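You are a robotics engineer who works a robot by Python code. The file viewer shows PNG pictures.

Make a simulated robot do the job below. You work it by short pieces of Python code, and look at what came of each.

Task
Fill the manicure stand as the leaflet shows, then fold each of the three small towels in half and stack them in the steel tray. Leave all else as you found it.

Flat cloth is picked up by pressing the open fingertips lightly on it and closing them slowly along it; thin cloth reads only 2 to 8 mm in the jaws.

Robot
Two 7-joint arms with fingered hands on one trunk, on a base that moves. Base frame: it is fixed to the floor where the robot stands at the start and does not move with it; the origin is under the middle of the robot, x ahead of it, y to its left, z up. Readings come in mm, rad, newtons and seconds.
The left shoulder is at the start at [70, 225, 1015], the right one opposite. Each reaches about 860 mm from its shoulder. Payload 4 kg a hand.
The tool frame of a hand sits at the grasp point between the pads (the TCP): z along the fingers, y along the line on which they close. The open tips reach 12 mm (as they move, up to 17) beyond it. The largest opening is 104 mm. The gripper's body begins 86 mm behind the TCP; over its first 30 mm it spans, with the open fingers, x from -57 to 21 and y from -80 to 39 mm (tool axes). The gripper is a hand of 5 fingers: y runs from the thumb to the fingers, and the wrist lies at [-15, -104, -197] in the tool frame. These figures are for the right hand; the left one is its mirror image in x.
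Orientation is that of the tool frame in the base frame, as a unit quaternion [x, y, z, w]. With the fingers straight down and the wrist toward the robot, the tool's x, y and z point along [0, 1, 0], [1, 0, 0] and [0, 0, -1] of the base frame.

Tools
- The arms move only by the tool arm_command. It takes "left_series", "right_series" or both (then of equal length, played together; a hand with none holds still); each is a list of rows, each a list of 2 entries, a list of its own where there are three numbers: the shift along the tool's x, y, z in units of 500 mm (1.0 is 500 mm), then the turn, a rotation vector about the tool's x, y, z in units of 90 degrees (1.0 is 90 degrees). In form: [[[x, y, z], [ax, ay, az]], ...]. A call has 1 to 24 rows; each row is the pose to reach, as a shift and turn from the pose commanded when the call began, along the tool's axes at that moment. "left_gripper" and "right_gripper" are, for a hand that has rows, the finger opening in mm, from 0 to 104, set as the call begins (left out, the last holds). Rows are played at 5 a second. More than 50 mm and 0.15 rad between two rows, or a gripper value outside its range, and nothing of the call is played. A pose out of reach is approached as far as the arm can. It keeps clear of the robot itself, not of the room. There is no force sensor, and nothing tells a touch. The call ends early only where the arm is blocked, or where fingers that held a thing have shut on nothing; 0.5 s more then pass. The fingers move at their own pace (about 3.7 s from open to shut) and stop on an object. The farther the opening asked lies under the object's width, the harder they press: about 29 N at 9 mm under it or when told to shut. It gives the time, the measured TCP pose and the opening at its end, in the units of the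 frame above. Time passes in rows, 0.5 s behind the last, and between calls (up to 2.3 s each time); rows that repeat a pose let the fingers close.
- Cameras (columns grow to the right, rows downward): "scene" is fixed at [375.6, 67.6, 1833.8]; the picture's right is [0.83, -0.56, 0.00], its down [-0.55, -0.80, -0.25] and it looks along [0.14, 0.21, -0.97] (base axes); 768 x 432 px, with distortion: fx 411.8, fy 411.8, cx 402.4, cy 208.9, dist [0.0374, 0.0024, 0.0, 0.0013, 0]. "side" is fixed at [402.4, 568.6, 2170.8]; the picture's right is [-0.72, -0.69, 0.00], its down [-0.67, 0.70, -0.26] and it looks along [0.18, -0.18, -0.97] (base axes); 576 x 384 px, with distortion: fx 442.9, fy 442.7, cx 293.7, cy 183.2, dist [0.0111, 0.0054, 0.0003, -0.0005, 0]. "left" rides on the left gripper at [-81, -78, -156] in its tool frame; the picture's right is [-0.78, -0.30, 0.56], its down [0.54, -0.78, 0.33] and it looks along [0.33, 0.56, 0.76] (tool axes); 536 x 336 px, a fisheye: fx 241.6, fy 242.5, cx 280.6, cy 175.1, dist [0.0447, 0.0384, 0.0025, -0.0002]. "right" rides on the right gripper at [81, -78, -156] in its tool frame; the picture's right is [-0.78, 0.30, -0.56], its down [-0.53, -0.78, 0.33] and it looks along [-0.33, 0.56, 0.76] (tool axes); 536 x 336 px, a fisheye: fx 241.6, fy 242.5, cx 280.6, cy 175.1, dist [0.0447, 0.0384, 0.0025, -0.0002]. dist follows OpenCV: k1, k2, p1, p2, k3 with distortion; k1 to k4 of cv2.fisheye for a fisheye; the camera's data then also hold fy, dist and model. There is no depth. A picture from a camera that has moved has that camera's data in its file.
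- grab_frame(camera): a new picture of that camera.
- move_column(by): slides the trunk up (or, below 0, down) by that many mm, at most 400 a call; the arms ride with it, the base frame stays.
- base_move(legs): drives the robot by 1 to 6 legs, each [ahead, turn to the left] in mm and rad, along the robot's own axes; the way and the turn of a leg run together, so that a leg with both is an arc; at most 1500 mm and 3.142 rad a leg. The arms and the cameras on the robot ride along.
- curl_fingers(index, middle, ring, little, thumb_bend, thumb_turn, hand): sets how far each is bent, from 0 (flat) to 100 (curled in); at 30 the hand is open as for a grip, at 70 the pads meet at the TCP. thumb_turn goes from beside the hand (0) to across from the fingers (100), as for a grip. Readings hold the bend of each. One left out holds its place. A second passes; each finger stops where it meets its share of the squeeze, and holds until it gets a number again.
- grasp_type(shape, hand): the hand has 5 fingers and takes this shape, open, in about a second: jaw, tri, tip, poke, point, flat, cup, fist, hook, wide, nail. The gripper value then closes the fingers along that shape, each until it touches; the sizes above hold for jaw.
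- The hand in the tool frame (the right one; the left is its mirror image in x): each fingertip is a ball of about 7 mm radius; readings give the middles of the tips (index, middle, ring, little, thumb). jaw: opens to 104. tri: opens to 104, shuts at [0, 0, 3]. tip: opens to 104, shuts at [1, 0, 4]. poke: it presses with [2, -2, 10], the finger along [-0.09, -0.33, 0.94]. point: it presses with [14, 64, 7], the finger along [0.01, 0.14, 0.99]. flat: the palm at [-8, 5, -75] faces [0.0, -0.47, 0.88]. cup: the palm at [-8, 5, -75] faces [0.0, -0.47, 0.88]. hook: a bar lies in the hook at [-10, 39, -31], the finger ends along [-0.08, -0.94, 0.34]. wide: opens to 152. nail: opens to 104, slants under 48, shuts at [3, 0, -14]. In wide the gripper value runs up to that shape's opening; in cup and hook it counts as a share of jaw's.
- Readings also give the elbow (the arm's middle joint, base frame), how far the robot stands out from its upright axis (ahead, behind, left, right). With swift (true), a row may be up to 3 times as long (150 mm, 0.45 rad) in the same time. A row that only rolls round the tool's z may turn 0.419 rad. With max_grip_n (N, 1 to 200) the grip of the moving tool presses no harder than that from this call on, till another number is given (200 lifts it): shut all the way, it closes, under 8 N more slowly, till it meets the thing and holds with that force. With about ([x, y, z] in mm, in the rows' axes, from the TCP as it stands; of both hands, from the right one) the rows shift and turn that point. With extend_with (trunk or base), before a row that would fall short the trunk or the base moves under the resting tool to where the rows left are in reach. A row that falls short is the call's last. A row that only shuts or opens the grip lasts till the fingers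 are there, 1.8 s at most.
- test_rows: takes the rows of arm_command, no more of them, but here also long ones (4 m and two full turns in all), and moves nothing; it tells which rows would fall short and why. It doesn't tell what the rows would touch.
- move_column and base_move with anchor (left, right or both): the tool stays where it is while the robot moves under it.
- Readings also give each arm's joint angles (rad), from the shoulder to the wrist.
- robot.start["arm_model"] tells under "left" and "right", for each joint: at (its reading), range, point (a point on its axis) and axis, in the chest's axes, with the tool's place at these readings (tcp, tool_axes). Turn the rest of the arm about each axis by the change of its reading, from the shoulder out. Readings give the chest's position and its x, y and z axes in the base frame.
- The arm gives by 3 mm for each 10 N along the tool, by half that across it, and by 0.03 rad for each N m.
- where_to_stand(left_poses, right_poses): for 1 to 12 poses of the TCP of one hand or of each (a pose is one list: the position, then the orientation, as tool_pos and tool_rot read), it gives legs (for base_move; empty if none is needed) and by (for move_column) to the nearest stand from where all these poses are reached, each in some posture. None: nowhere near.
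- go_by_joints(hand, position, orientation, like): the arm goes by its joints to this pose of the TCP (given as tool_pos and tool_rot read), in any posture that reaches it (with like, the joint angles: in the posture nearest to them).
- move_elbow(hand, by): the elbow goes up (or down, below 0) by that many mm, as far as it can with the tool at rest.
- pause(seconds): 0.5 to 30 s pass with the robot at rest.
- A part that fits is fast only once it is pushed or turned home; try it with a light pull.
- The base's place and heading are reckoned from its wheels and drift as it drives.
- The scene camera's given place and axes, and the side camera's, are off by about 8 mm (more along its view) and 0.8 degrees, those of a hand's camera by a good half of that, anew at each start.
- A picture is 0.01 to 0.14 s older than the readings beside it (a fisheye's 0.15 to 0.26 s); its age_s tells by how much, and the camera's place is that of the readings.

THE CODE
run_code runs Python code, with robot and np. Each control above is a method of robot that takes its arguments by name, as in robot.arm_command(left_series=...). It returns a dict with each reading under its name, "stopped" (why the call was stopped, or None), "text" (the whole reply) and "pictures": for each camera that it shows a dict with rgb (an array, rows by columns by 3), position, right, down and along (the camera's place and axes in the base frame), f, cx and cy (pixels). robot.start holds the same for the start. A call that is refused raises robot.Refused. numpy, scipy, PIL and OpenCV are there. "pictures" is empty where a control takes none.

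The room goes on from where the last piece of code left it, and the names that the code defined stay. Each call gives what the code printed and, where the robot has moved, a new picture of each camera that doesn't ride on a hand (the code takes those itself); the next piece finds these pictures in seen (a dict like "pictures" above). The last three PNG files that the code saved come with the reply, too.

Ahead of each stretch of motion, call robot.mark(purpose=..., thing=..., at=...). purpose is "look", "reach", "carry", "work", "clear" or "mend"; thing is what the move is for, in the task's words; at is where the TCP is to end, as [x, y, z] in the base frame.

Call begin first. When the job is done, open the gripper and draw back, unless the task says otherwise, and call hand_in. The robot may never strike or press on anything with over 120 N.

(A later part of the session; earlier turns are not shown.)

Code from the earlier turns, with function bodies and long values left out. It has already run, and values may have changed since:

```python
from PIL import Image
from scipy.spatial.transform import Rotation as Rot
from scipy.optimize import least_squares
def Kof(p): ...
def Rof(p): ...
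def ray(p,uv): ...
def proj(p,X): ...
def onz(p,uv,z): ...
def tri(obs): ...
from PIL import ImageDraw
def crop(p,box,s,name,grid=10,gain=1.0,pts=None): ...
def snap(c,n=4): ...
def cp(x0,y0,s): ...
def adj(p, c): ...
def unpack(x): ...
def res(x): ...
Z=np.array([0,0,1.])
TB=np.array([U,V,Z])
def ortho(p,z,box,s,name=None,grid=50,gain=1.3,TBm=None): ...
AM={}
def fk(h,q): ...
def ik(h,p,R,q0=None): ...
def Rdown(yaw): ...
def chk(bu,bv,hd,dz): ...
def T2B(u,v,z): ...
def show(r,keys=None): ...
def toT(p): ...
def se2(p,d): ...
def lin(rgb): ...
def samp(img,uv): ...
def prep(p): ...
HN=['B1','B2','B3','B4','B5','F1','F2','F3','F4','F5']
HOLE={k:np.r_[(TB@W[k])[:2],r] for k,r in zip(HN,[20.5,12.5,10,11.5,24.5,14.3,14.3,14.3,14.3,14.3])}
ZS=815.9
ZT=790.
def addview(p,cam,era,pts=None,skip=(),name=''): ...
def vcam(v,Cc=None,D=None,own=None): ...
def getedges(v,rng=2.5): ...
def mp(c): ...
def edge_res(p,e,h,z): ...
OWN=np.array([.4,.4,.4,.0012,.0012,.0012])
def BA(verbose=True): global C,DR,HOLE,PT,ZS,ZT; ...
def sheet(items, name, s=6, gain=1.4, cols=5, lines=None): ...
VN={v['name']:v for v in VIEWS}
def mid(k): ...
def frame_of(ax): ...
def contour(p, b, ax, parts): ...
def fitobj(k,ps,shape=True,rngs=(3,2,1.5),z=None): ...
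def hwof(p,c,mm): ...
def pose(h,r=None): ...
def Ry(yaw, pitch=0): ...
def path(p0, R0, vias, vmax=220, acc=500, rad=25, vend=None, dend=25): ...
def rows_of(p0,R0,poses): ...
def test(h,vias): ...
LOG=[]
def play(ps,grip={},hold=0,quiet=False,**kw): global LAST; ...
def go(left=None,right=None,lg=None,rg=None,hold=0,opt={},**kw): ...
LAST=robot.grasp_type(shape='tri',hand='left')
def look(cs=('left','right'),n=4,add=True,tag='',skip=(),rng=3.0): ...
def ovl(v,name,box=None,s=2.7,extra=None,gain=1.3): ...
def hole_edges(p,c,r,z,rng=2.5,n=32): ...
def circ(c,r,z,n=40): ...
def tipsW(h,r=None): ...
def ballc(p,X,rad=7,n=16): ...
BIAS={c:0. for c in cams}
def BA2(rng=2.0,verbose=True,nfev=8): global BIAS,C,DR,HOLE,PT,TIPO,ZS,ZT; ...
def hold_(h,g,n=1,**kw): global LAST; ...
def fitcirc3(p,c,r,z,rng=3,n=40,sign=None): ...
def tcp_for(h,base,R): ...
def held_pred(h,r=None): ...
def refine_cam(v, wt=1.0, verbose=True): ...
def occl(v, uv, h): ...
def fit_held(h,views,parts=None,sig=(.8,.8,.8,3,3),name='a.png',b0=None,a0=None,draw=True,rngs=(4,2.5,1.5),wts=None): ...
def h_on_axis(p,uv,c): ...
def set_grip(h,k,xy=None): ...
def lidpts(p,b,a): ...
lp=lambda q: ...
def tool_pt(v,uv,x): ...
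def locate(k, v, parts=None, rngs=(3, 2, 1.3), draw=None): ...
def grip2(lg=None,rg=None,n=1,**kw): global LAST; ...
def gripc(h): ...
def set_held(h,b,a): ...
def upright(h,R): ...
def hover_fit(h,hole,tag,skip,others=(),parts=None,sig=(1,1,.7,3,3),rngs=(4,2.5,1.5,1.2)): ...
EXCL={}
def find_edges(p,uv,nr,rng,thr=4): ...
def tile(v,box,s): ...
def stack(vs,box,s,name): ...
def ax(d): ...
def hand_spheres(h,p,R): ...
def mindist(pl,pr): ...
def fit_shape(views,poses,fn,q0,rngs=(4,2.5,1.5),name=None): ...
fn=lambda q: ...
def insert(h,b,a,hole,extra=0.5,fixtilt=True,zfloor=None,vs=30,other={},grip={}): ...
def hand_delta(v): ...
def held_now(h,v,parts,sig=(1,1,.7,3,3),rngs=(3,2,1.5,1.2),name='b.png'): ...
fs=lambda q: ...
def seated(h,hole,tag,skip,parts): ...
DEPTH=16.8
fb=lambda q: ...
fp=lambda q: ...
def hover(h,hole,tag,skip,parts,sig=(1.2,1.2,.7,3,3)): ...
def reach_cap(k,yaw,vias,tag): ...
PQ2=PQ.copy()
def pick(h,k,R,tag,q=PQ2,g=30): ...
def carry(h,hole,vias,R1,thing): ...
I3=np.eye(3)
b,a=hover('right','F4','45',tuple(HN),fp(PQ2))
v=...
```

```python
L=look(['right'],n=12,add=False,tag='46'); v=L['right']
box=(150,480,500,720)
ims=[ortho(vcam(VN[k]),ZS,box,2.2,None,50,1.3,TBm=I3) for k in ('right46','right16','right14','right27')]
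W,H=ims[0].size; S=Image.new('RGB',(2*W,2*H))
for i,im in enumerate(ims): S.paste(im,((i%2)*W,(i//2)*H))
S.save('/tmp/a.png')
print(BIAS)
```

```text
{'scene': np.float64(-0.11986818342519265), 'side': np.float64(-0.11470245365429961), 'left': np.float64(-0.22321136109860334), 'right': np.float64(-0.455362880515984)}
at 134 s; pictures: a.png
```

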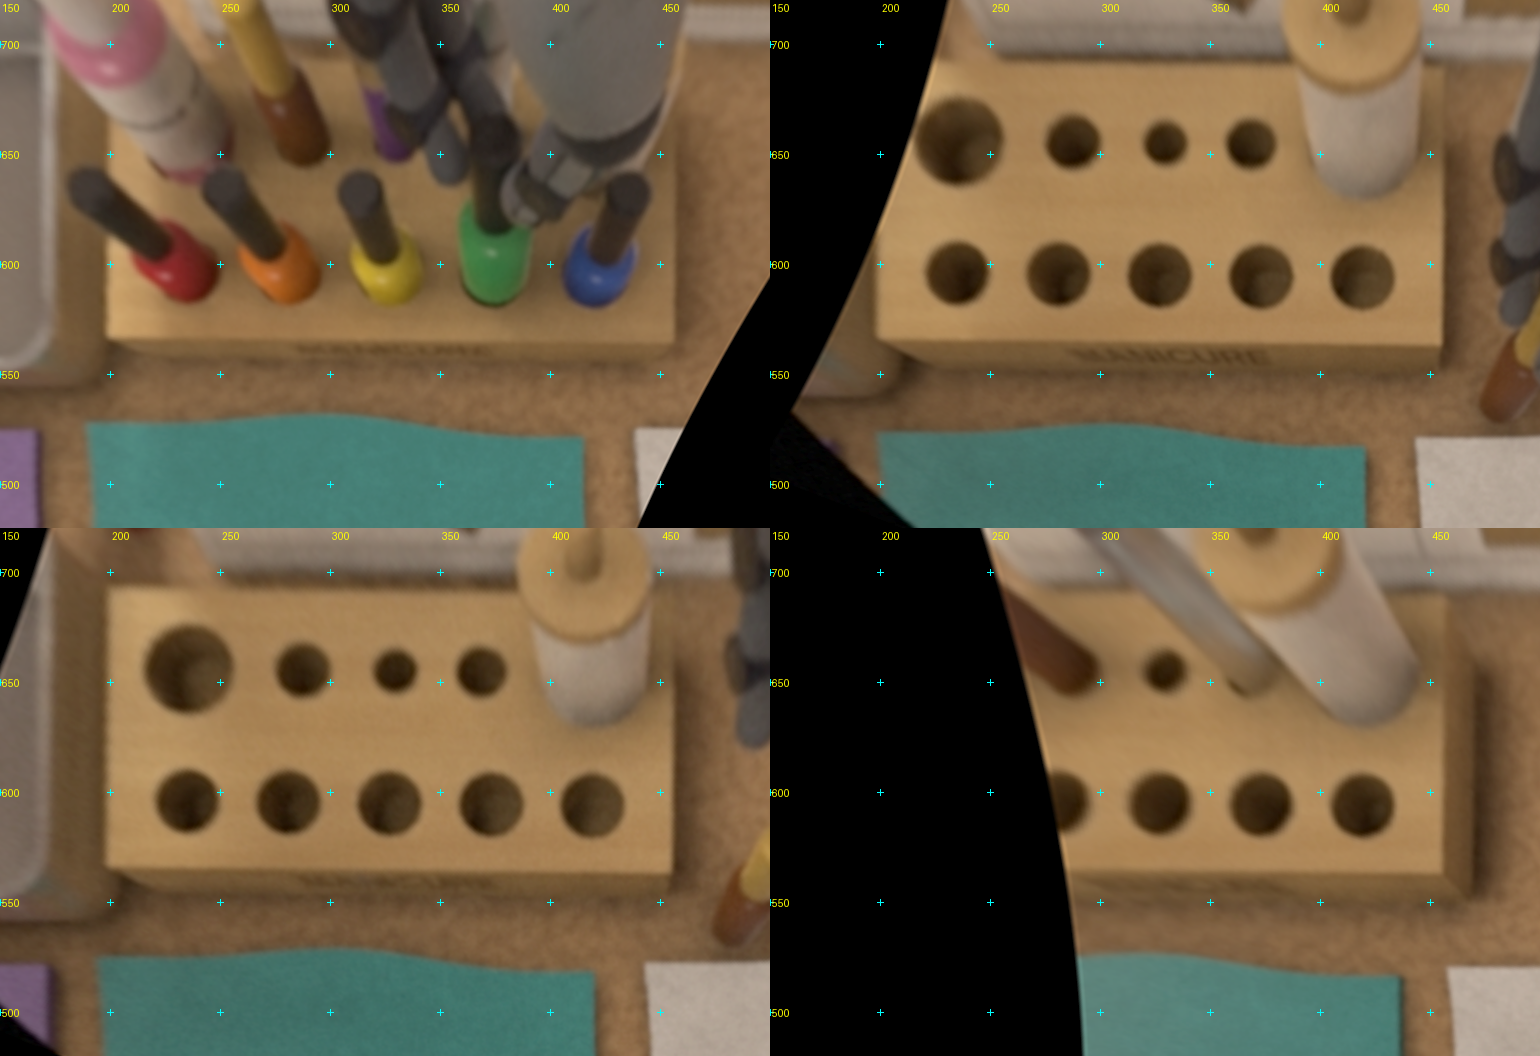

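```python
def edge_off(p,X,N,rng=3.0):
    uv=proj(p,X); uv2=proj(p,X+N*1.0); 
    T=np.cross(Z,N); ut=proj(p,X+T)-uv; ut/=np.linalg.norm(ut,axis=1)[:,None]; nr=np.c_[-ut[:,1],ut[:,0]]
    k=np.sum((uv2-uv)*nr,1)
    e,ok,st=find_edges(p,uv,nr,rng,thr=3)
    return np.sum((e-uv)*nr,1)/k,ok,e,nr,k
EXCL.clear()
us=np.arange(210,450,8.); vs=np.arange(572,630,5.)
ED={'front':(np.c_[us,565.3-(us-328)*0.011,0*us+ZS],np.tile([0,-1.,0],(len(us),1))),
    'right':(np.c_[0*vs+456,vs,0*vs+ZS],np.tile([1.,0,0],(len(vs),1))),
    'left':(np.c_[0*vs+199.5,vs,0*vs+ZS],np.tile([-1.,0,0],(len(vs),1)))}
vt=np.arange(470,520,5.)
ED['tealR']=(np.c_[0*vt+421,vt,0*vt+ZT+3],np.tile([1.,0,0],(len(vt),1)))
ut=np.arange(200,410,8.); ED['tealB']=(np.c_[ut,np.interp(ut,[170,230,290,350,420],[533,533,537,531,526]),0*ut+ZT+3],np.tile([0,1.,0],(len(ut),1)))
for name,(X,N) in ED.items():
    print(name)
    for k in ('right1','right14','right15','right16','right25','right26','right27','right28','right29','right46'):
        o,ok,e,nr,kk=edge_off(vcam(VN[k]),X,N)
        if ok.sum()>3:
            n=len(o); print('  ',k,ok.sum(),[round(float(np.median(o[s][ok[s]])),2) if ok[s].any() else None for s in (slice(0,n//3),slice(n//3,2*n//3),slice(2*n//3,n))],'px/mm',abs(kk).mean().round(2))
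```

```text
front
   right1 30 [0.96, 1.05, 0.9] px/mm 0.62
   right14 30 [0.67, 0.84, 0.7] px/mm 0.83
   right15 30 [0.63, 0.65, 0.68] px/mm 0.91
   right16 30 [0.69, 0.65, 0.63] px/mm 0.91
   right25 29 [0.67, 1.02, 0.69] px/mm 0.67
   right26 20 [None, 0.83, 0.67] px/mm 0.72
   right27 19 [None, 0.84, 0.68] px/mm 0.72
   right28 23 [0.64, 0.8, 0.62] px/mm 1.11
   right29 23 [0.54, 0.79, 0.4] px/mm 1.23
   right46 30 [-0.12, 0.32, -0.05] px/mm 0.9
right
   right1 12 [-0.17, 0.17, 0.17] px/mm 0.59
   right14 12 [-0.55, -0.35, -0.12] px/mm 0.86
   right15 12 [-0.49, -0.2, -0.21] px/mm 0.98
   right16 12 [-0.44, -0.36, -0.05] px/mm 0.98
   right25 12 [-0.33, -0.07, 0.07] px/mm 0.73
   right26 12 [-0.47, -0.31, -0.2] px/mm 0.81
   right27 12 [-0.53, -0.25, -0.06] px/mm 0.81
   right46 12 [0.38, 0.62, 0.71] px/mm 0.87
left
   right1 12 [1.76, 1.61, 1.37] px/mm 0.53
   right14 12 [1.38, 1.19, 1.07] px/mm 0.59
   right15 6 [1.22, 1.09, None] px/mm 0.59
   right16 6 [1.14, 1.09, None] px/mm 0.59
   right28 12 [1.59, 1.52, 1.34] px/mm 0.88
   right29 12 [1.57, 1.34, 1.07] px/mm 0.93
   right46 11 [1.11, 0.85, 0.79] px/mm 0.65
tealR
   right1 10 [-1.75, -2.09, -2.29] px/mm 0.62
   right14 10 [-1.6, -2.16, -2.45] px/mm 0.97
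   right15 10 [-1.44, -2.2, -2.21] px/mm 1.14
   right16 10 [-1.44, -2.11, -2.29] px/mm 1.14
   right25 10 [-2.06, -2.38, -2.55] px/mm 0.75
   right26 10 [-2.18, -2.36, -2.49] px/mm 0.85
   right27 10 [-2.2, -2.49, -2.67] px/mm 0.85
   right46 10 [-0.29, -1.27, -1.59] px/mm 1.02
tealB
   right1 27 [0.32, 0.49, -2.46] px/mm 0.61
   right14 27 [0.36, 0.47, -2.36] px/mm 0.86
   right15 27 [0.33, 0.72, -2.27] px/mm 0.96
   right16 27 [0.32, 0.42, -2.3] px/mm 0.96
   right25 27 [0.63, 0.45, -2.39] px/mm 0.68
   right26 19 [1.13, 0.79, -2.53] px/mm 0.76
   right27 19 [1.13, 0.54, -2.55] px/mm 0.76
   right28 23 [0.59, 0.84, -2.03] px/mm 1.06
   right29 22 [0.26, 0.51, -1.36] px/mm 1.18
   right46 27 [0.94, 1.31, -1.56] px/mm 0.9
at 134 s; pictures: none, as the robot has not moved
```

```python
REF={}
for name,(X,N) in ED.items():
    O=[]
    for k in ('right14','right15','right16','right28','right29') if name!='tealB' else ('right14','right15','right16'):
        o,ok,*_=edge_off(vcam(VN[k]),X,N); O.append(np.where(ok,o,np.nan))
    REF[name]=(X+N*np.nanmedian(O,0)[:,None],N)
def refine_edges(v,names=None):
    sg=OWN*2
    E=[]
    for name,(X,N) in REF.items():
        if names and name not in names: continue
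        g=np.isfinite(X).all(1); X=X[g];N=N[g]
        o,ok,e,nr,kk=edge_off(vcam(v),X,N,2.5); E.append((X[ok],e[ok],nr[ok]))
    def f(y):
        p=vcam(v,own=y*sg); a=np.concatenate([np.sum((e-proj(p,X))*nr,1) for X,e,nr in E])
        return np.r_[y,np.sign(a)*np.sqrt(np.log1p((a/.35)**2))*.35/.4]
    s=least_squares(f,v['own']/sg); v['own']=s.x*sg; print('own',s.x.round(1),'rms',np.sqrt(np.mean(s.fun[6:]**2)).round(2))
v=VN['right46']; refine_edges(v)
EXCL['hole']='F4'
b2,a2=held_now('right',v,fp(PQ2),sig=(1.2,1.2,.7,3,3),rngs=(3,2.5,2,1.5,1.2)); EXCL.clear()
print('to hole',HOLE['F4'][:2]-b2[:2], 'gripc',gripc('right')[0], 'axis at grip',b2+a2*((gripc('right')[0]-b2)@a2))
c=proj(vcam(v),b2); ovl(v,'/tmp/a.png',box=(int(c[0]-60),int(c[1]-60),int(c[0]+80),int(c[1]+60)),s=7,gain=1.4)
```

```text
own [-0.9 -0.5  0.2 -0.  -0.3  0.4] rms 0.44
held green grip shift [0.25, 0.44, 0.17] tilt [-2.66, -1.46] base [374.54, 589.81, 820.54] axis deg [-0.82, 3.15] rms 0.66
hand shift [-0.7 -0.5 -0.5] base now [374.54, 589.81, 821.05]
to hole [-1.436  4.653] gripc [374.444 592.188 883.602] axis at grip [373.646 593.248 883.532]
at 134 s; pictures: b.png, a.png
```

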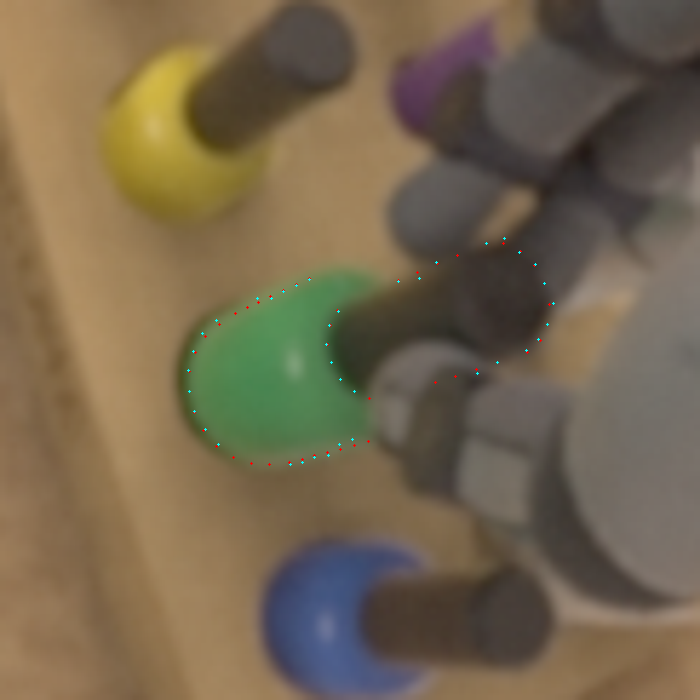

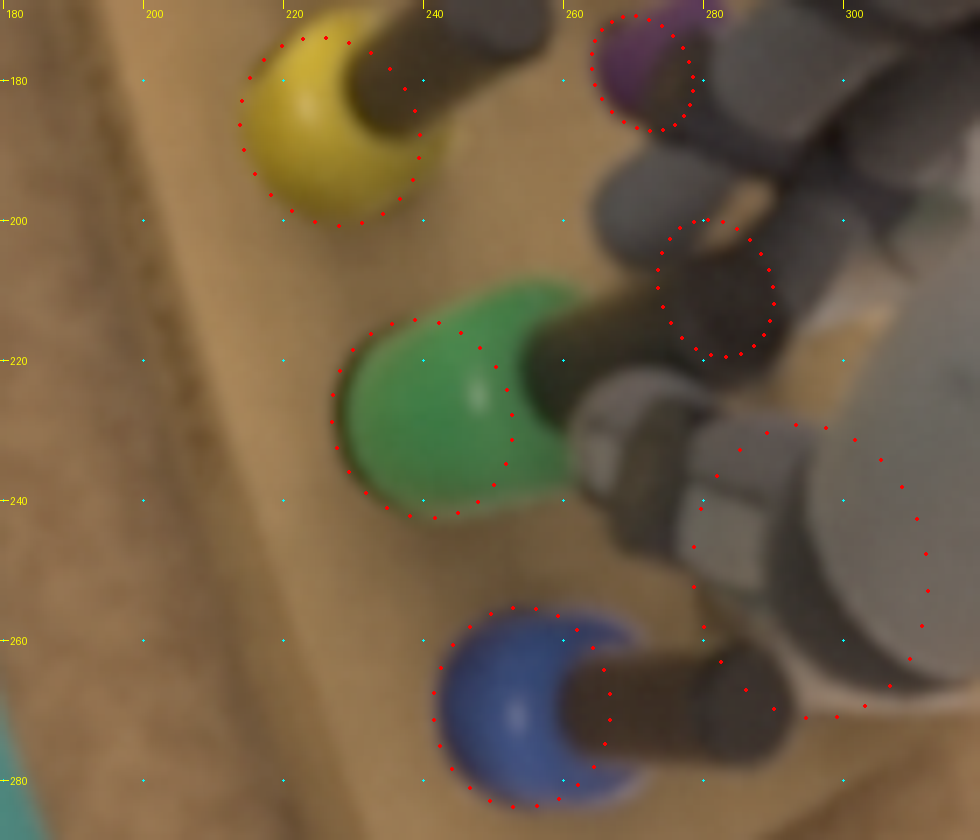

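```python
np.set_printoptions(precision=1,suppress=True)
robot.mark(purpose='carry',thing='green polish',at=T2B(373,593,861))
r=insert('right',b2+[0,0.35,0],a2,HOLE['F4'])
L=look(['right'],n=6,add=False,tag='47'); v=L['right']; refine_edges(v,('front','right','left'))
parts=[(q[0],max(q[1],24),*q[2:]) if q[0]=='side' else q for q in fp(PQ2) if not(q[0]=='near' and q[1]<18)]
b3,a3=held_now('right',v,parts,sig=(1,1,2,3,3)); print('base over floor',round(b3[2]-(ZS-DEPTH),1),'off hole',(b3[:2]-HOLE['F4'][:2]).round(1))
```

```text
rows 6 t 135.4 stopped None chest [ 273.1   87.4 1145.8]
right [373.6 591.5 860.6] err [-0.  -0.3  1. ] rot err deg [-0.14, 0.24, 0.02] w 10.2 tips [[8.1, 11.3, 2.8], [-9.6, 12.2, 3.6], [0.5, -13.9, 3.4]] q [0.9, 0.81, -1.05, 2.03, 0.94, -1.11, 0.31]
["right joints allow a turn about the tool's z of: [2.443, -3.316]"]
own [-0.9 -0.3  0.2  0.2 -0.6  0.2] rms 0.52
held green grip shift [1.02, 0.07, 0.29] tilt [-0.65, -0.39] base [373.52, 592.74, 794.31] axis deg [-0.1, 0.85] rms 0.55
hand shift [-0.7 -0.5 -0.6] base now [373.52, 592.74, 794.89]
base over floor 0.8 off hole [ 0.4 -1.7]
at 135 s; pictures: scene, side, b.png
```

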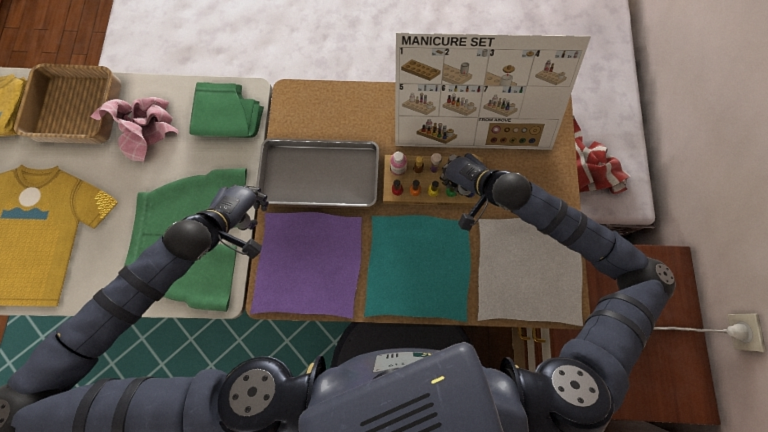

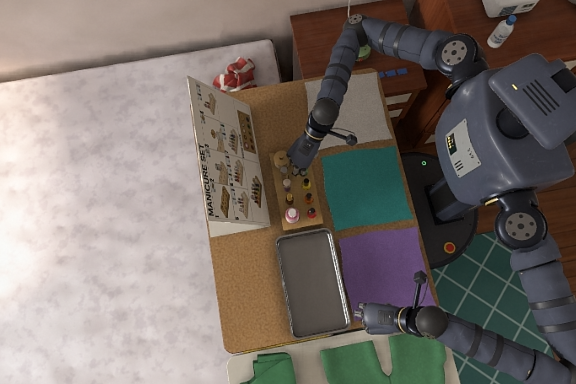

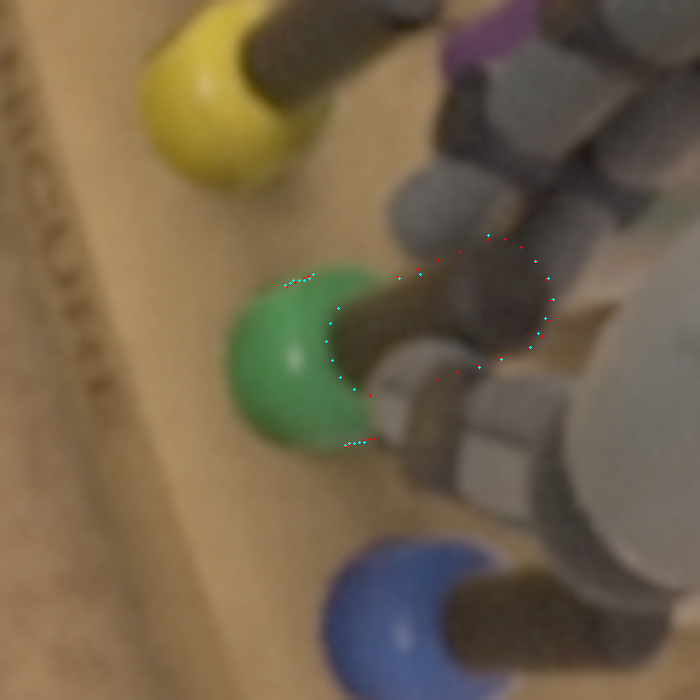

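```python
def Rt(h,yaw=0,roll=0,pitch=0):
    s=1 if h=='right' else -1
    return Rot.from_rotvec([0,np.radians(roll)*s,0]).as_matrix()@Ry(s*yaw,pitch)
def test2(vl,vr):
    a={}
    for h,v in (('left',vl),('right',vr)): a[h+'_series']=rows_of(*pose(h),[(np.array(p,float),R) for p,R in v])
    return robot.test_rows(**a)['text']
for sp,yaw,roll in [(200,15,0),(200,10,0),(200,6,0),(200,3,0),(200,0,0),(180,0,0),(160,0,0)]:
    pl=(np.array([60-sp/2,540,930]),Rt('left',yaw,roll)); pr=(np.array([60+sp/2,540,930]),Rt('right',yaw,roll))
    print(sp,yaw,roll,mindist([pl],[pr]),test2([pl],[pr]).replace('\n',' | ')[:500])
seenw={}
for ps,r in LOG:
    for h in ('left','right'):
        if r[h+'_shape']=='tri': seenw[(h,round(r[h+'_width']))]=[r[h+'_fingertips'][i] for i in (0,1,4)]
for k in sorted(seenw): print(k,seenw[k])
```

```text
200 15 0 [20] every row is in reach | left fingertips at the last pose, as now bent (base frame): [[301.0, 467.0, 927.0], [289.0, 481.0, 926.0], [260.0, 478.0, 985.0], [252.0, 486.0, 992.0], [266.0, 450.0, 928.0]] | right fingertips at the last pose, as now bent (base frame): [[440.0, 360.0, 925.0], [457.0, 355.0, 925.0], [465.0, 333.0, 992.0], [475.0, 328.0, 997.0], [439.0, 333.0, 926.0]]
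200 10 0 [4] every row is in reach | left fingertips at the last pose, as now bent (base frame): [[300.0, 469.0, 927.0], [288.0, 482.0, 926.0], [258.0, 476.0, 985.0], [250.0, 483.0, 992.0], [267.0, 449.0, 928.0]] | right fingertips at the last pose, as now bent (base frame): [[441.0, 360.0, 925.0], [457.0, 353.0, 925.0], [464.0, 331.0, 992.0], [474.0, 326.0, 997.0], [438.0, 334.0, 926.0]]
200 6 0 [-9] every row is in reach | left fingertips at the last pose, as now bent (base frame): [[300.0, 470.0, 927.0], [286.0, 482.0, 926.0], [258.0, 474.0, 985.0], [249.0, 481.0, 992.0], [268.0, 448.0, 928.0]] | right fingertips at the last pose, as now bent (base frame): [[442.0, 360.0, 925.0], [458.0, 353.0, 925.0], [463.0, 330.0, 992.0], [472.0, 324.0, 997.0], [437.0, 334.0, 926.0]]
200 3 0 [-18] every row is in reach | left fingertips at the last pose, as now bent (base frame): [[299.0, 471.0, 927.0], [285.0, 482.0, 926.0], [257.0, 473.0, 985.0], [248.0, 479.0, 992.0], [269.0, 447.0, 928.0]] | right fingertips at the last pose, as now bent (base frame): [[443.0, 360.0, 925.0], [458.0, 352.0, 925.0], [462.0, 329.0, 992.0], [471.0, 322.0, 997.0], [436.0, 335.0, 926.0]]
200 0 0 [-26] every row is in reach | left fingertips at the last pose, as now bent (base frame): [[299.0, 472.0, 927.0], [284.0, 482.0, 926.0], [256.0, 472.0, 985.0], [247.0, 477.0, 992.0], [269.0, 446.0, 928.0]] | right fingertips at the last pose, as now bent (base frame): [[444.0, 360.0, 925.0], [458.0, 351.0, 925.0], [461.0, 328.0, 992.0], [470.0, 321.0, 997.0], [436.0, 335.0, 926.0]]
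180 0 0 [-46] every row is in reach | left fingertips at the last pose, as now bent (base frame): [[307.0, 466.0, 927.0], [292.0, 477.0, 927.0], [265.0, 466.0, 986.0], [255.0, 472.0, 992.0], [278.0, 441.0, 928.0]] | right fingertips at the last pose, as now bent (base frame): [[436.0, 366.0, 924.0], [450.0, 357.0, 925.0], [453.0, 334.0, 992.0], [462.0, 327.0, 997.0], [428.0, 341.0, 925.0]]
160 0 0 [-62] every row is in reach | left fingertips at the last pose, as now bent (base frame): [[315.0, 460.0, 927.0], [301.0, 471.0, 927.0], [273.0, 460.0, 986.0], [263.0, 466.0, 992.0], [286.0, 435.0, 928.0]] | right fingertips at the last pose, as now bent (base frame): [[428.0, 372.0, 924.0], [442.0, 363.0, 925.0], [445.0, 340.0, 992.0], [453.0, 332.0, 997.0], [420.0, 347.0, 925.0]]
('left', 3) [[-9.9, 7.8, 4.3], [7.9, 8.4, 3.3], [0.6, -13.0, 3.4]]
('left', 4) [[-10.1, 9.0, 5.4], [8.8, 7.8, 3.4], [0.5, -12.4, 2.8]]
('left', 6) [[-8.8, 10.3, 5.0], [9.2, 11.0, 4.1], [0.3, -13.2, 3.2]]
('left', 7) [[-8.5, 13.3, 4.3], [9.1, 11.6, 3.7], [1.0, -12.4, 3.9]]
('left', 9) [[-8.9, 13.6, 4.3], [9.1, 11.6, 3.7], [0.2, -12.3, 2.7]]
('left', 10) [[-9.6, 10.8, 3.6], [9.7, 10.0, 4.1], [0.0, -13.7, 2.4]]
('left', 16) [[-8.2, 16.4, 2.6], [8.9, 13.4, 3.7], [-1.1, -16.7, 2.8]]
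('left', 17) [[-7.4, 17.3, 3.8], [9.5, 13.7, 5.1], [1.0, -16.7, 3.1]]
('left', 21) [[-7.3, 18.6, 3.9], [8.8, 18.2, 3.8], [1.2, -19.8, 3.5]]
('left', 22) [[-9.0, 17.9, 4.5], [8.8, 18.1, 4.5], [0.0, -19.0, 3.3]]
('left', 24) [[-9.8, 17.8, 3.7], [9.3, 18.1, 3.1], [-1.4, -20.4, 2.8]]
('left', 26) [[-7.7, 20.1, 4.1], [8.4, 19.9, 3.8], [-0.1, -21.4, 3.2]]
('left', 28) [[-7.5, 22.2, 4.3], [8.7, 22.2, 3.1], [0.1, -22.2, 3.0]]
('left', 29) [[-8.9, 22.1, 4.3], [9.3, 21.8, 3.8], [0.8, -22.4, 3.8]]
('left', 31) [[-9.0, 21.3, 4.1], [9.2, 21.1, 3.1], [-0.2, -23.4, 3.6]]
('left', 36) [[-7.8, 26.2, 3.8], [8.8, 25.2, 3.8], [0.1, -25.6, 3.0]]
('left', 38) [[-7.7, 26.6, 4.0], [9.1, 27.5, 4.5], [-0.4, -27.4, 3.1]]
('right', 7) [[7.8, 7.6, 3.7], [-8.3, 9.9, 4.2], [-0.5, -15.5, 2.2]]
('right', 10) [[8.1, 11.3, 2.8], [-9.6, 12.2, 3.6], [0.5, -13.9, 3.4]]
('right', 12) [[8.9, 11.1, 3.1], [-9.6, 12.2, 3.6], [0.5, -13.9, 3.4]]
('right', 15) [[7.6, 10.7, 3.3], [-9.0, 15.3, 3.2], [-0.4, -15.3, 2.7]]
('right', 27) [[7.9, 20.8, 2.6], [-9.0, 20.9, 3.4], [-0.1, -21.5, 2.6]]
('right', 32) [[9.4, 23.4, 4.0], [-9.0, 23.2, 2.9], [-0.5, -22.8, 3.4]]
('right', 36) [[8.5, 26.2, 3.6], [-8.8, 26.5, 3.8], [0.2, -27.0, 3.5]]
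('right', 37) [[7.8, 23.1, 4.7], [-9.3, 24.9, 4.2], [0.1, -26.8, 3.0]]
('right', 38) [[9.3, 24.6, 4.1], [-9.6, 25.0, 3.8], [-1.6, -28.7, 2.5]]
('right', 43) [[7.7, 28.9, 4.3], [-9.2, 29.8, 4.3], [-0.1, -29.8, 2.8]]
('right', 59) [[8.7, 37.2, 4.2], [-9.2, 37.0, 3.4], [0.1, -37.0, 2.7]]
('right', 61) [[9.1, 37.8, 4.4], [-9.3, 36.9, 3.7], [-0.3, -37.8, 3.1]]
('right', 64) [[7.8, 40.2, 4.0], [-9.4, 40.3, 4.2], [1.0, -40.1, 2.6]]
('right', 69) [[8.9, 42.1, 3.7], [-8.8, 41.8, 4.0], [-0.7, -42.5, 3.3]]
at 135 s; pictures: scene, side
```

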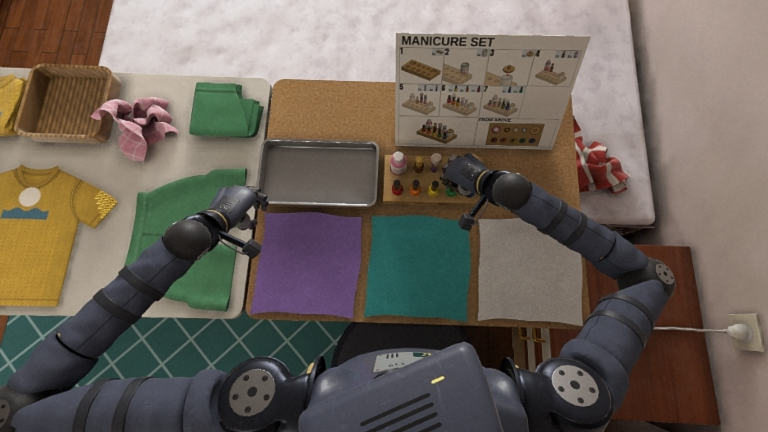

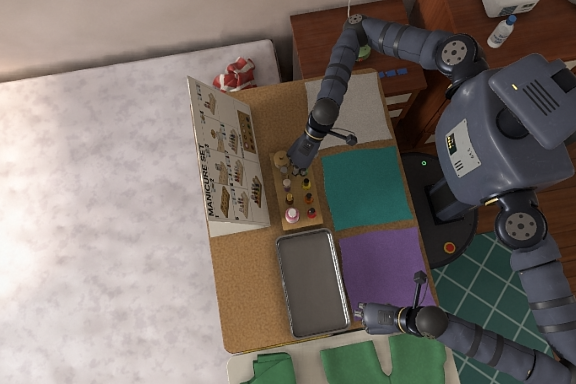

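```python
L=look(['scene','side'],n=6,add=False,tag='48')
ims=[]
for h in ('left','right'):
    p0,R0=pose(h); m=np.array([1 if h=='right' else -1,1,1]); c=p0+R0@(np.array([81,-78,-156])*m)
    for cam in ('scene','side'):
        im=ortho(vcam(L[cam]),c[2],(c[0]-80,c[1]-80,c[0]+80,c[1]+80),4,None,20,2.0,TBm=I3)
        d=ImageDraw.Draw(im); d.ellipse([316,316,324,324],outline='red'); d.ellipse([320-80,320-80,320+80,320+80],outline='red'); ims.append(im)
    print(h,c)
S=Image.new('RGB',(1280,1280))
for i,im in enumerate(ims): S.paste(im,((i%2)*640,(i//2)*640))
S.save('/tmp/a.png')
```

```text
left [ -19.7  402.  1069. ]
right [ 373.7  471.1 1010.5]
at 135 s; pictures: a.png
```

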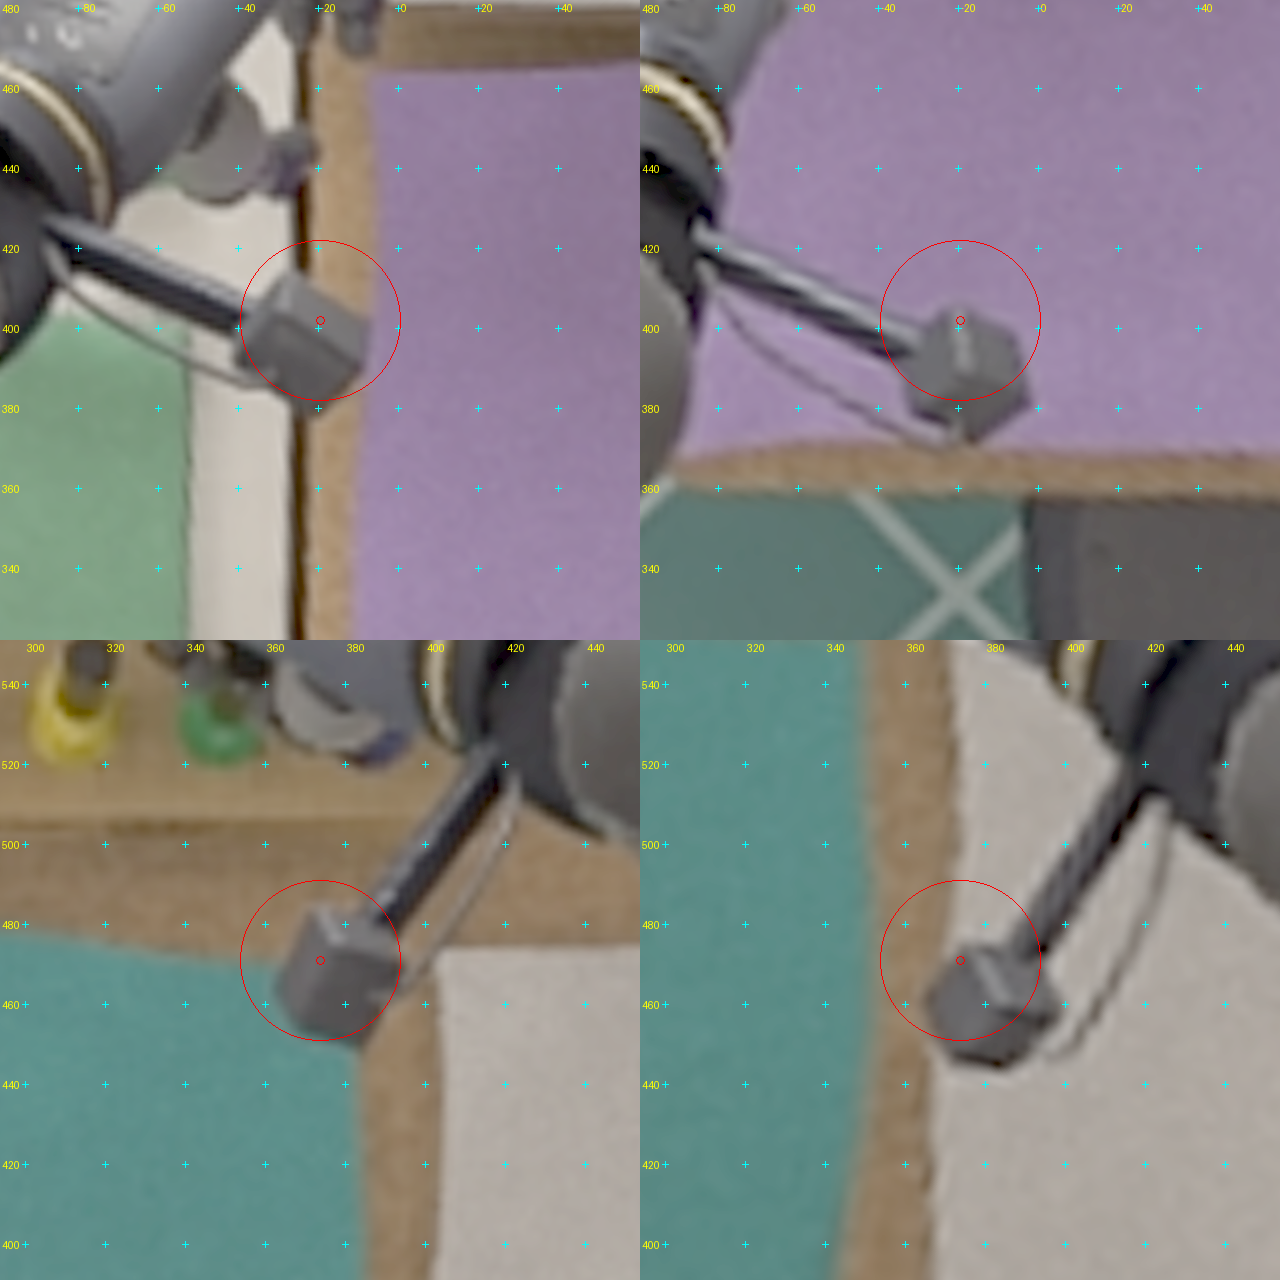

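```python
cp=TB@np.array(LAST['chest position']); cR=TB@np.array(LAST['chest axes']).T
print(cp,cR.round(3).tolist(),LAST['robot x, y, heading'],LAST['trunk travel left (down, up)'])
for h in ('left','right'):
    q=np.array(LAST[h+'_joint angles']); a_,b_,pts=fk(h,q); print(h,cp+cR@a_,pose(h)[0],'rng',AM[h]['rng'].round(2).tolist()); print((cp+pts@cR.T))
    print('arm len',np.linalg.norm(pts[3]-pts[1]),np.linalg.norm(pts[5]-pts[3]))
def chest_at(dv=0,dth=0,dz=0,du=0):
    Rz=Rot.from_rotvec([0,0,np.radians(dth)]).as_matrix(); c0=np.array([264.,88,0]); 
    return c0+[du,dv,dz]+Rz@(cp-c0),Rz@cR
def ikW(h,p,R,ch,q0=None):
    c,Rc=ch; q,e=ik(h,Rc.T@(np.array(p,float)-c),Rc.T@R,np.array(LAST[h+'_joint angles']) if q0 is None else q0)
    return q,e,c+fk(h,q)[2]@Rc.T
KEY={'pur':((-87,410),(123,403)),'teal':((188,407),(399,400)),'white':((463,403),(674,397))}
for dv,dth,dz in [(-88,0,0),(-70,0,0),(-60,0,0),(-88,10,0),(-88,0,-60)]:
    ch=chest_at(dv,dth,dz); print('--',dv,dth,dz)
    for i,h in enumerate(('left','right')):
        out=[]
        for nm,p,pit in [(k+s,(*KEY[k][i],z),0) for k in KEY for s,z in (('0',793),('^',925))]+[('tray',((-74,135)[i],680,820),0),('tray-15',((-74,135)[i],680,820),-15),('tray-25',((-74,135)[i],680,820),-25)]:
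            q,e,pts=ikW(h,p,Rt(h,6,2,pit),ch); out.append(f"{nm}:{e:.0f}/q4 {q[3]:.2f}/q6 {q[5]:.2f}")
        print(h,' '.join(out))
```

```text
[ 273.1   87.4 1145.8] [[-0.01, -1.0, 0.008], [1.0, -0.01, 0.0], [0.0, 0.008, 1.0]] [266.0, -82.5, 0.961] [-640.0, 300.0]
left [ -70.8  498.7 1928.8] [-78.6 498.7 913.6] rng [[-1.15, 2.97], [-0.4, 2.57], [-2.57, 2.57], [0.03, 2.51], [-2.86, 2.86], [-2.01, 2.01], [-3.0, 3.0]]
[[ 125.   155.9 2161.8]
 [  55.1  155.1 2162.3]
 [ -43.3  145.1 2167.2]
 [-275.   141.6 2175. ]
 [-233.6  232.4 2158.3]
 [-111.   400.7 2125.8]
 [-102.7  432.9 2081.9]]
arm len 330.64149243750825 310.61602390693224
right [ 380.9  591.2 1875.5] [373.6 591.5 860.6] rng [[-1.15, 2.97], [-0.4, 2.57], [-2.57, 2.57], [0.03, 2.51], [-2.86, 2.86], [-2.01, 2.01], [-3.0, 3.0]]
[[ 435.   159.  2159.4]
 [ 505.1  159.8 2158.9]
 [ 575.6  214.1 2115.7]
 [ 728.   356.9 2014.9]
 [ 649.8  419.9 2026.7]
 [ 467.8  518.1 2068.2]
 [ 443.8  543.7 2025.8]]
arm len 330.6079640525666 310.69910106320094
-- -88 0 0
left pur0:557/q4 0.12/q6 0.17 pur^:431/q4 0.13/q6 0.17 teal0:554/q4 0.13/q6 -0.23 teal^:427/q4 0.13/q6 -0.24 white0:605/q4 0.13/q6 -0.26 white^:483/q4 0.13/q6 -0.27 tray:618/q4 0.13/q6 -0.16 tray-15:619/q4 0.13/q6 -0.11 tray-25:621/q4 0.13/q6 -0.06
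right pur0:593/q4 0.12/q6 -0.22 pur^:471/q4 0.12/q6 -0.25 teal0:546/q4 0.12/q6 0.17 teal^:418/q4 0.12/q6 0.17 white0:553/q4 0.13/q6 -0.22 white^:427/q4 0.13/q6 -0.21 tray:652/q4 0.12/q6 -0.21 tray-15:653/q4 0.12/q6 -0.15 tray-25:655/q4 0.12/q6 -0.16
-- -70 0 0
left pur0:553/q4 0.12/q6 0.18 pur^:426/q4 0.13/q6 0.18 teal0:550/q4 0.13/q6 -0.23 teal^:422/q4 0.13/q6 -0.24 white0:601/q4 0.13/q6 -0.26 white^:479/q4 0.13/q6 -0.28 tray:611/q4 0.13/q6 -0.17 tray-15:611/q4 0.13/q6 -0.11 tray-25:614/q4 0.13/q6 -0.05
right pur0:590/q4 0.12/q6 -0.22 pur^:466/q4 0.12/q6 -0.25 teal0:542/q4 0.12/q6 0.17 teal^:414/q4 0.12/q6 0.18 white0:549/q4 0.13/q6 -0.22 white^:422/q4 0.13/q6 -0.22 tray:645/q4 0.12/q6 -0.21 tray-15:646/q4 0.13/q6 -0.17 tray-25:648/q4 0.12/q6 -0.16
-- -60 0 0
left pur0:551/q4 0.13/q6 0.18 pur^:424/q4 0.13/q6 0.18 teal0:548/q4 0.13/q6 -0.23 teal^:420/q4 0.13/q6 -0.24 white0:599/q4 0.13/q6 -0.26 white^:476/q4 0.13/q6 -0.28 tray:607/q4 0.13/q6 -0.17 tray-15:607/q4 0.13/q6 -0.11 tray-25:610/q4 0.13/q6 -0.05
right pur0:588/q4 0.12/q6 -0.24 pur^:464/q4 0.12/q6 -0.25 teal0:540/q4 0.13/q6 0.17 teal^:411/q4 0.12/q6 0.18 white0:547/q4 0.13/q6 -0.23 white^:420/q4 0.12/q6 0.19 tray:641/q4 0.13/q6 -0.19 tray-15:642/q4 0.12/q6 -0.17 tray-25:644/q4 0.12/q6 -0.15
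-- -88 10 0
left pur0:565/q4 0.12/q6 0.16 pur^:440/q4 0.13/q6 0.16 teal0:564/q4 0.13/q6 -0.21 teal^:438/q4 0.13/q6 -0.21 white0:616/q4 0.13/q6 -0.24 white^:495/q4 0.13/q6 -0.26 tray:633/q4 0.13/q6 0.11 tray-15:634/q4 0.13/q6 0.05 tray-25:637/q4 0.13/q6 0.01
right pur0:581/q4 0.12/q6 -0.25 pur^:457/q4 0.12/q6 -0.27 teal0:536/q4 0.13/q6 0.18 teal^:408/q4 0.12/q6 0.18 white0:547/q4 0.13/q6 -0.22 white^:420/q4 0.12/q6 0.18 tray:632/q4 0.12/q6 -0.22 tray-15:633/q4 0.12/q6 -0.17 tray-25:635/q4 0.12/q6 -0.15
-- -88 0 -60
left pur0:500/q4 0.13/q6 0.17 pur^:374/q4 0.13/q6 0.17 teal0:496/q4 0.13/q6 -0.23 teal^:369/q4 0.13/q6 -0.24 white0:549/q4 0.13/q6 -0.27 white^:428/q4 0.13/q6 -0.27 tray:564/q4 0.13/q6 0.12 tray-15:565/q4 0.13/q6 -0.11 tray-25:568/q4 0.13/q6 -0.05
right pur0:537/q4 0.12/q6 -0.24 pur^:415/q4 0.12/q6 -0.25 teal0:488/q4 0.12/q6 0.17 teal^:360/q4 0.12/q6 0.18 white0:495/q4 0.13/q6 -0.22 white^:370/q4 0.13/q6 0.18 tray:599/q4 0.12/q6 -0.21 tray-15:600/q4 0.13/q6 -0.15 tray-25:603/q4 0.12/q6 -0.16
at 135 s; pictures: none, as the robot has not moved
```

```python
c00=np.array(robot.start['chest position'],float); print(c00,robot.start['chest axes'])
for h in ('left','right'):
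    q=np.array(LAST[h+'_joint angles']); a_,b_,pts=fk(h,q); print(h,cp+cR@(a_-c00),pose(h)[0])
def ikW(h,p,R,ch,q0=None):
    c,Rc=ch; q,e=ik(h,Rc.T@(np.array(p,float)-c)+c00,Rc.T@R,np.array(LAST[h+'_joint angles']) if q0 is None else q0)
    return q,e,c+(fk(h,q)[2]-c00)@Rc.T
for dv,dth,dz in [(0,0,0),(0,0,100),(-88,0,0),(-70,0,0),(-60,0,0),(-88,10,0),(-88,0,-60)]:
    ch=chest_at(dv,dth,dz); print('--',dv,dth,dz)
    for i,h in enumerate(('left','right')):
        out=[]
        for nm,p,pit in [(k+s,(*KEY[k][i],z),0) for k in KEY for s,z in (('0',793),('^',925))]+[('tray',((-74,135)[i],680,820),0),('tray-15',((-74,135)[i],680,820),-15),('tray-25',((-74,135)[i],680,820),-25)]:
            q,e,pts=ikW(h,p,Rt(h,6,2,pit),ch); out.append(f"{nm}:{e:.0f}/{q[3]:.2f}/{q[5]:.2f}")
        print(h,' '.join(out))
```

```text
[  19.2  -29.6 1020.9] [[0.9998, 0.0006, -0.0189], [0.0, 0.9996, 0.0292], [0.0189, -0.0292, 0.9994]]
left [-107.9  479.2  908.1] [-78.6 498.7 913.6]
right [343.7 571.7 854.8] [373.6 591.5 860.6]
-- 0 0 0
left pur0:0/2.41/-0.67 pur^:15/2.49/-0.93 teal0:0/2.41/-1.74 teal^:17/2.49/-1.59 white0:0/1.62/-1.79 white^:0/1.73/-1.91 tray:0/1.59/-0.84 tray-15:0/1.37/-1.09 tray-25:0/1.17/-1.26
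right pur0:0/1.99/-1.92 pur^:0/2.11/-1.99 teal0:21/2.49/-1.23 teal^:56/2.49/-0.81 white0:0/2.22/-0.33 white^:0/2.35/-1.92 tray:0/1.24/-1.36 tray-15:0/0.95/-1.39 tray-25:0/0.63/-1.41
-- 0 0 100
left pur0:0/2.17/-0.62 pur^:0/2.46/-0.70 teal0:0/2.17/-1.47 teal^:0/2.47/-1.82 white0:0/1.42/-1.58 white^:0/1.67/-1.84 tray:0/1.42/-0.65 tray-15:0/1.20/-0.89 tray-25:0/0.99/-1.08
right pur0:0/1.80/-1.63 pur^:0/2.04/-1.99 teal0:0/2.31/-1.22 teal^:37/2.49/-1.10 white0:0/2.01/-0.28 white^:0/2.27/-0.36 tray:0/1.04/-1.13 tray-15:0/0.72/-1.16 tray-25:3/0.22/-1.08
-- -88 0 0
left pur0:0/2.18/-0.73 pur^:0/2.31/-0.98 teal0:0/2.19/-1.53 teal^:0/2.32/-1.69 white0:0/1.44/-1.59 white^:0/1.56/-1.72 tray:0/1.15/-0.80 tray-15:0/0.79/-1.08 tray-25:0/0.17/-1.24
right pur0:0/1.81/-1.74 pur^:0/1.92/-1.99 teal0:0/2.33/-1.40 teal^:0/2.47/-1.69 white0:0/2.03/-0.43 white^:0/2.15/-1.70 tray:0/0.67/-1.06 tray-15:15/0.17/-1.01 tray-25:39/0.14/-1.08
-- -70 0 0
left pur0:0/2.23/-0.72 pur^:0/2.37/-0.96 teal0:0/2.24/-1.57 teal^:0/2.38/-1.73 white0:0/1.49/-1.63 white^:0/1.60/-1.76 tray:0/1.25/-0.81 tray-15:0/0.94/-1.09 tray-25:0/0.59/-1.26
right pur0:0/1.86/-1.78 pur^:0/1.97/-1.99 teal0:0/2.38/-1.42 teal^:8/2.49/-0.89 white0:0/2.08/-0.40 white^:0/2.19/-1.75 tray:0/0.83/-1.14 tray-15:5/0.20/-1.05 tray-25:28/0.16/-1.12
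-- -60 0 0
left pur0:0/2.26/-0.71 pur^:0/2.40/-0.95 teal0:0/2.27/-1.59 teal^:0/2.41/-1.76 white0:0/1.51/-1.65 white^:0/1.62/-1.78 tray:0/1.31/-0.81 tray-15:0/1.02/-1.09 tray-25:0/0.71/-1.26
right pur0:0/1.88/-1.80 pur^:0/1.99/-1.99 teal0:0/2.41/-1.43 teal^:15/2.49/-0.88 white0:0/2.10/-0.39 white^:0/2.22/-1.78 tray:0/0.90/-1.17 tray-15:0/0.30/-1.15 tray-25:22/0.17/-1.15
-- -88 10 0
left pur0:0/2.06/-0.83 pur^:0/2.18/-1.07 teal0:0/2.05/-1.46 teal^:0/2.18/-1.61 white0:10/1.37/-1.49 white^:15/1.50/-1.52 tray:0/0.85/-0.81 tray-15:4/0.13/-1.05 tray-25:28/0.13/-1.14
right pur0:0/1.93/-1.81 pur^:0/2.04/-1.99 teal0:0/2.44/-1.34 teal^:21/2.49/-1.05 white0:0/2.08/-0.31 white^:0/2.20/-1.89 tray:0/0.99/-1.20 tray-15:0/0.54/-1.22 tray-25:14/0.12/-1.20
-- -88 0 -60
left pur0:0/2.26/-0.83 pur^:0/2.31/-1.14 teal0:0/2.27/-1.63 teal^:0/2.32/-1.70 white0:0/1.52/-1.67 white^:0/1.55/-1.72 tray:0/1.21/-0.92 tray-15:0/0.86/-1.19 tray-25:0/0.41/-1.35
right pur0:0/1.88/-1.88 pur^:0/1.91/-1.99 teal0:0/2.42/-1.54 teal^:0/2.46/-1.79 white0:0/2.11/-1.46 white^:0/2.14/-0.96 tray:0/0.77/-1.18 tray-15:11/0.19/-1.11 tray-25:34/0.15/-1.18
at 135 s; pictures: none, as the robot has not moved
```

```python
c00=np.array([0,0,1015.])
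for h in ('left','right'):
    q=np.array(LAST[h+'_joint angles']); a_,b_,pts=fk(h,q); print(h,cp+cR@(a_-c00),pose(h)[0])
for dv,dth,dz in [(0,0,100),(0,0,160),(-40,0,100),(-88,0,0),(-70,0,0),(-60,0,40)]:
    ch=chest_at(dv,dth,dz); print('--',dv,dth,dz)
    for i,h in enumerate(('left','right')):
        out=[]
        for nm,p,pit in [(k+s,(*KEY[k][i],z),0) for k in KEY for s,z in (('0',793),('^',925))]+[('tray',((-74,135)[i],680,820),0),('tray-15',((-74,135)[i],680,820),-15),('tray-25',((-74,135)[i],680,820),-25)]:
            q,e,pts=ikW(h,p,Rt(h,6,2,pit),ch); out.append(f"{nm}:{e:.0f}/{q[3]:.2f}/{q[5]:.2f}")
        print(h,' '.join(out))
```

```text
left [-78.5 498.7 913.8] [-78.6 498.7 913.6]
right [373.2 591.2 860.5] [373.6 591.5 860.6]
-- 0 0 100
left pur0:0/2.14/-0.53 pur^:0/2.44/-0.58 teal0:0/2.23/-1.42 teal^:16/2.49/-1.69 white0:0/1.56/-1.64 white^:0/1.80/-1.92 tray:0/1.45/-0.59 tray-15:0/1.25/-0.86 tray-25:0/1.05/-1.05
right pur0:0/1.72/-1.65 pur^:0/1.96/-1.99 teal0:0/2.31/-1.30 teal^:41/2.49/-1.20 white0:0/2.09/-0.40 white^:0/2.37/-0.42 tray:0/1.01/-1.15 tray-15:0/0.70/-1.16 tray-25:5/0.32/-1.08
-- 0 0 160
left pur0:0/1.96/-0.50 pur^:0/2.32/-0.53 teal0:0/2.05/-1.27 teal^:0/2.43/-1.62 white0:0/1.38/-1.48 white^:0/1.71/-1.80 tray:0/1.29/-0.48 tray-15:0/1.09/-0.75 tray-25:0/0.87/-0.95
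right pur0:0/1.55/-1.48 pur^:0/1.87/-1.85 teal0:0/2.11/-1.14 teal^:4/2.49/-1.49 white0:0/1.92/-0.41 white^:0/2.26/-0.38 tray:0/0.80/-0.97 tray-15:0/0.34/-0.93 tray-25:19/0.28/-0.94
-- -40 0 100
left pur0:0/2.07/-0.51 pur^:0/2.35/-0.62 teal0:0/2.16/-1.36 teal^:0/2.46/-1.68 white0:0/1.49/-1.56 white^:0/1.74/-1.82 tray:0/1.27/-0.58 tray-15:0/1.02/-0.88 tray-25:0/0.76/-1.07
right pur0:0/1.65/-1.58 pur^:0/1.90/-1.93 teal0:0/2.23/-1.27 teal^:14/2.49/-1.18 white0:0/2.03/-0.37 white^:0/2.30/-0.46 tray:0/0.77/-1.01 tray-15:5/0.31/-0.94 tray-25:26/0.26/-1.00
-- -88 0 0
left pur0:0/2.18/-0.61 pur^:0/2.32/-0.88 teal0:0/2.28/-1.50 teal^:0/2.43/-1.68 white0:0/1.60/-1.66 white^:0/1.71/-1.79 tray:0/1.21/-0.78 tray-15:0/0.89/-1.07 tray-25:0/0.51/-1.25
right pur0:0/1.76/-1.76 pur^:0/1.87/-1.99 teal0:0/2.36/-1.50 teal^:4/2.49/-1.14 white0:0/2.14/-0.47 white^:0/2.27/-1.73 tray:0/0.67/-1.08 tray-15:15/0.28/-1.03 tray-25:38/0.23/-1.09
-- -70 0 0
left pur0:0/2.22/-0.60 pur^:0/2.37/-0.85 teal0:0/2.33/-1.54 teal^:0/2.48/-1.73 white0:0/1.64/-1.70 white^:0/1.75/-1.83 tray:0/1.31/-0.78 tray-15:0/1.02/-1.07 tray-25:0/0.73/-1.25
right pur0:0/1.80/-1.79 pur^:0/1.91/-1.99 teal0:0/2.41/-1.52 teal^:17/2.49/-0.84 white0:0/2.18/-0.45 white^:0/2.32/-1.78 tray:0/0.82/-1.16 tray-15:5/0.31/-1.07 tray-25:27/0.26/-1.13
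-- -60 0 40
left pur0:0/2.17/-0.55 pur^:0/2.37/-0.75 teal0:0/2.27/-1.47 teal^:0/2.49/-1.73 white0:0/1.59/-1.65 white^:0/1.76/-1.84 tray:0/1.29/-0.70 tray-15:0/1.03/-0.99 tray-25:0/0.74/-1.18
right pur0:0/1.75/-1.71 pur^:0/1.92/-1.99 teal0:0/2.35/-1.42 teal^:19/2.49/-0.95 white0:0/2.13/-0.40 white^:0/2.32/-0.59 tray:0/0.81/-1.10 tray-15:5/0.31/-1.02 tray-25:27/0.26/-1.08
at 135 s; pictures: none, as the robot has not moved
```

```python
ps,pd=vcam(VN['scene48']),vcam(VN['side48']); print(ps['position'],pd['position'])
crop(ps,(280,320,580,432),4,'/tmp/a.png',grid=20,gain=1.6); crop(pd,(420,40,576,260),4,'/tmp/b.png',grid=20,gain=1.6)
```

```text
[ 252.9  273.3 1818.3] [  -8.9  699.5 2175.1]
at 135 s; pictures: a.png, b.png
```

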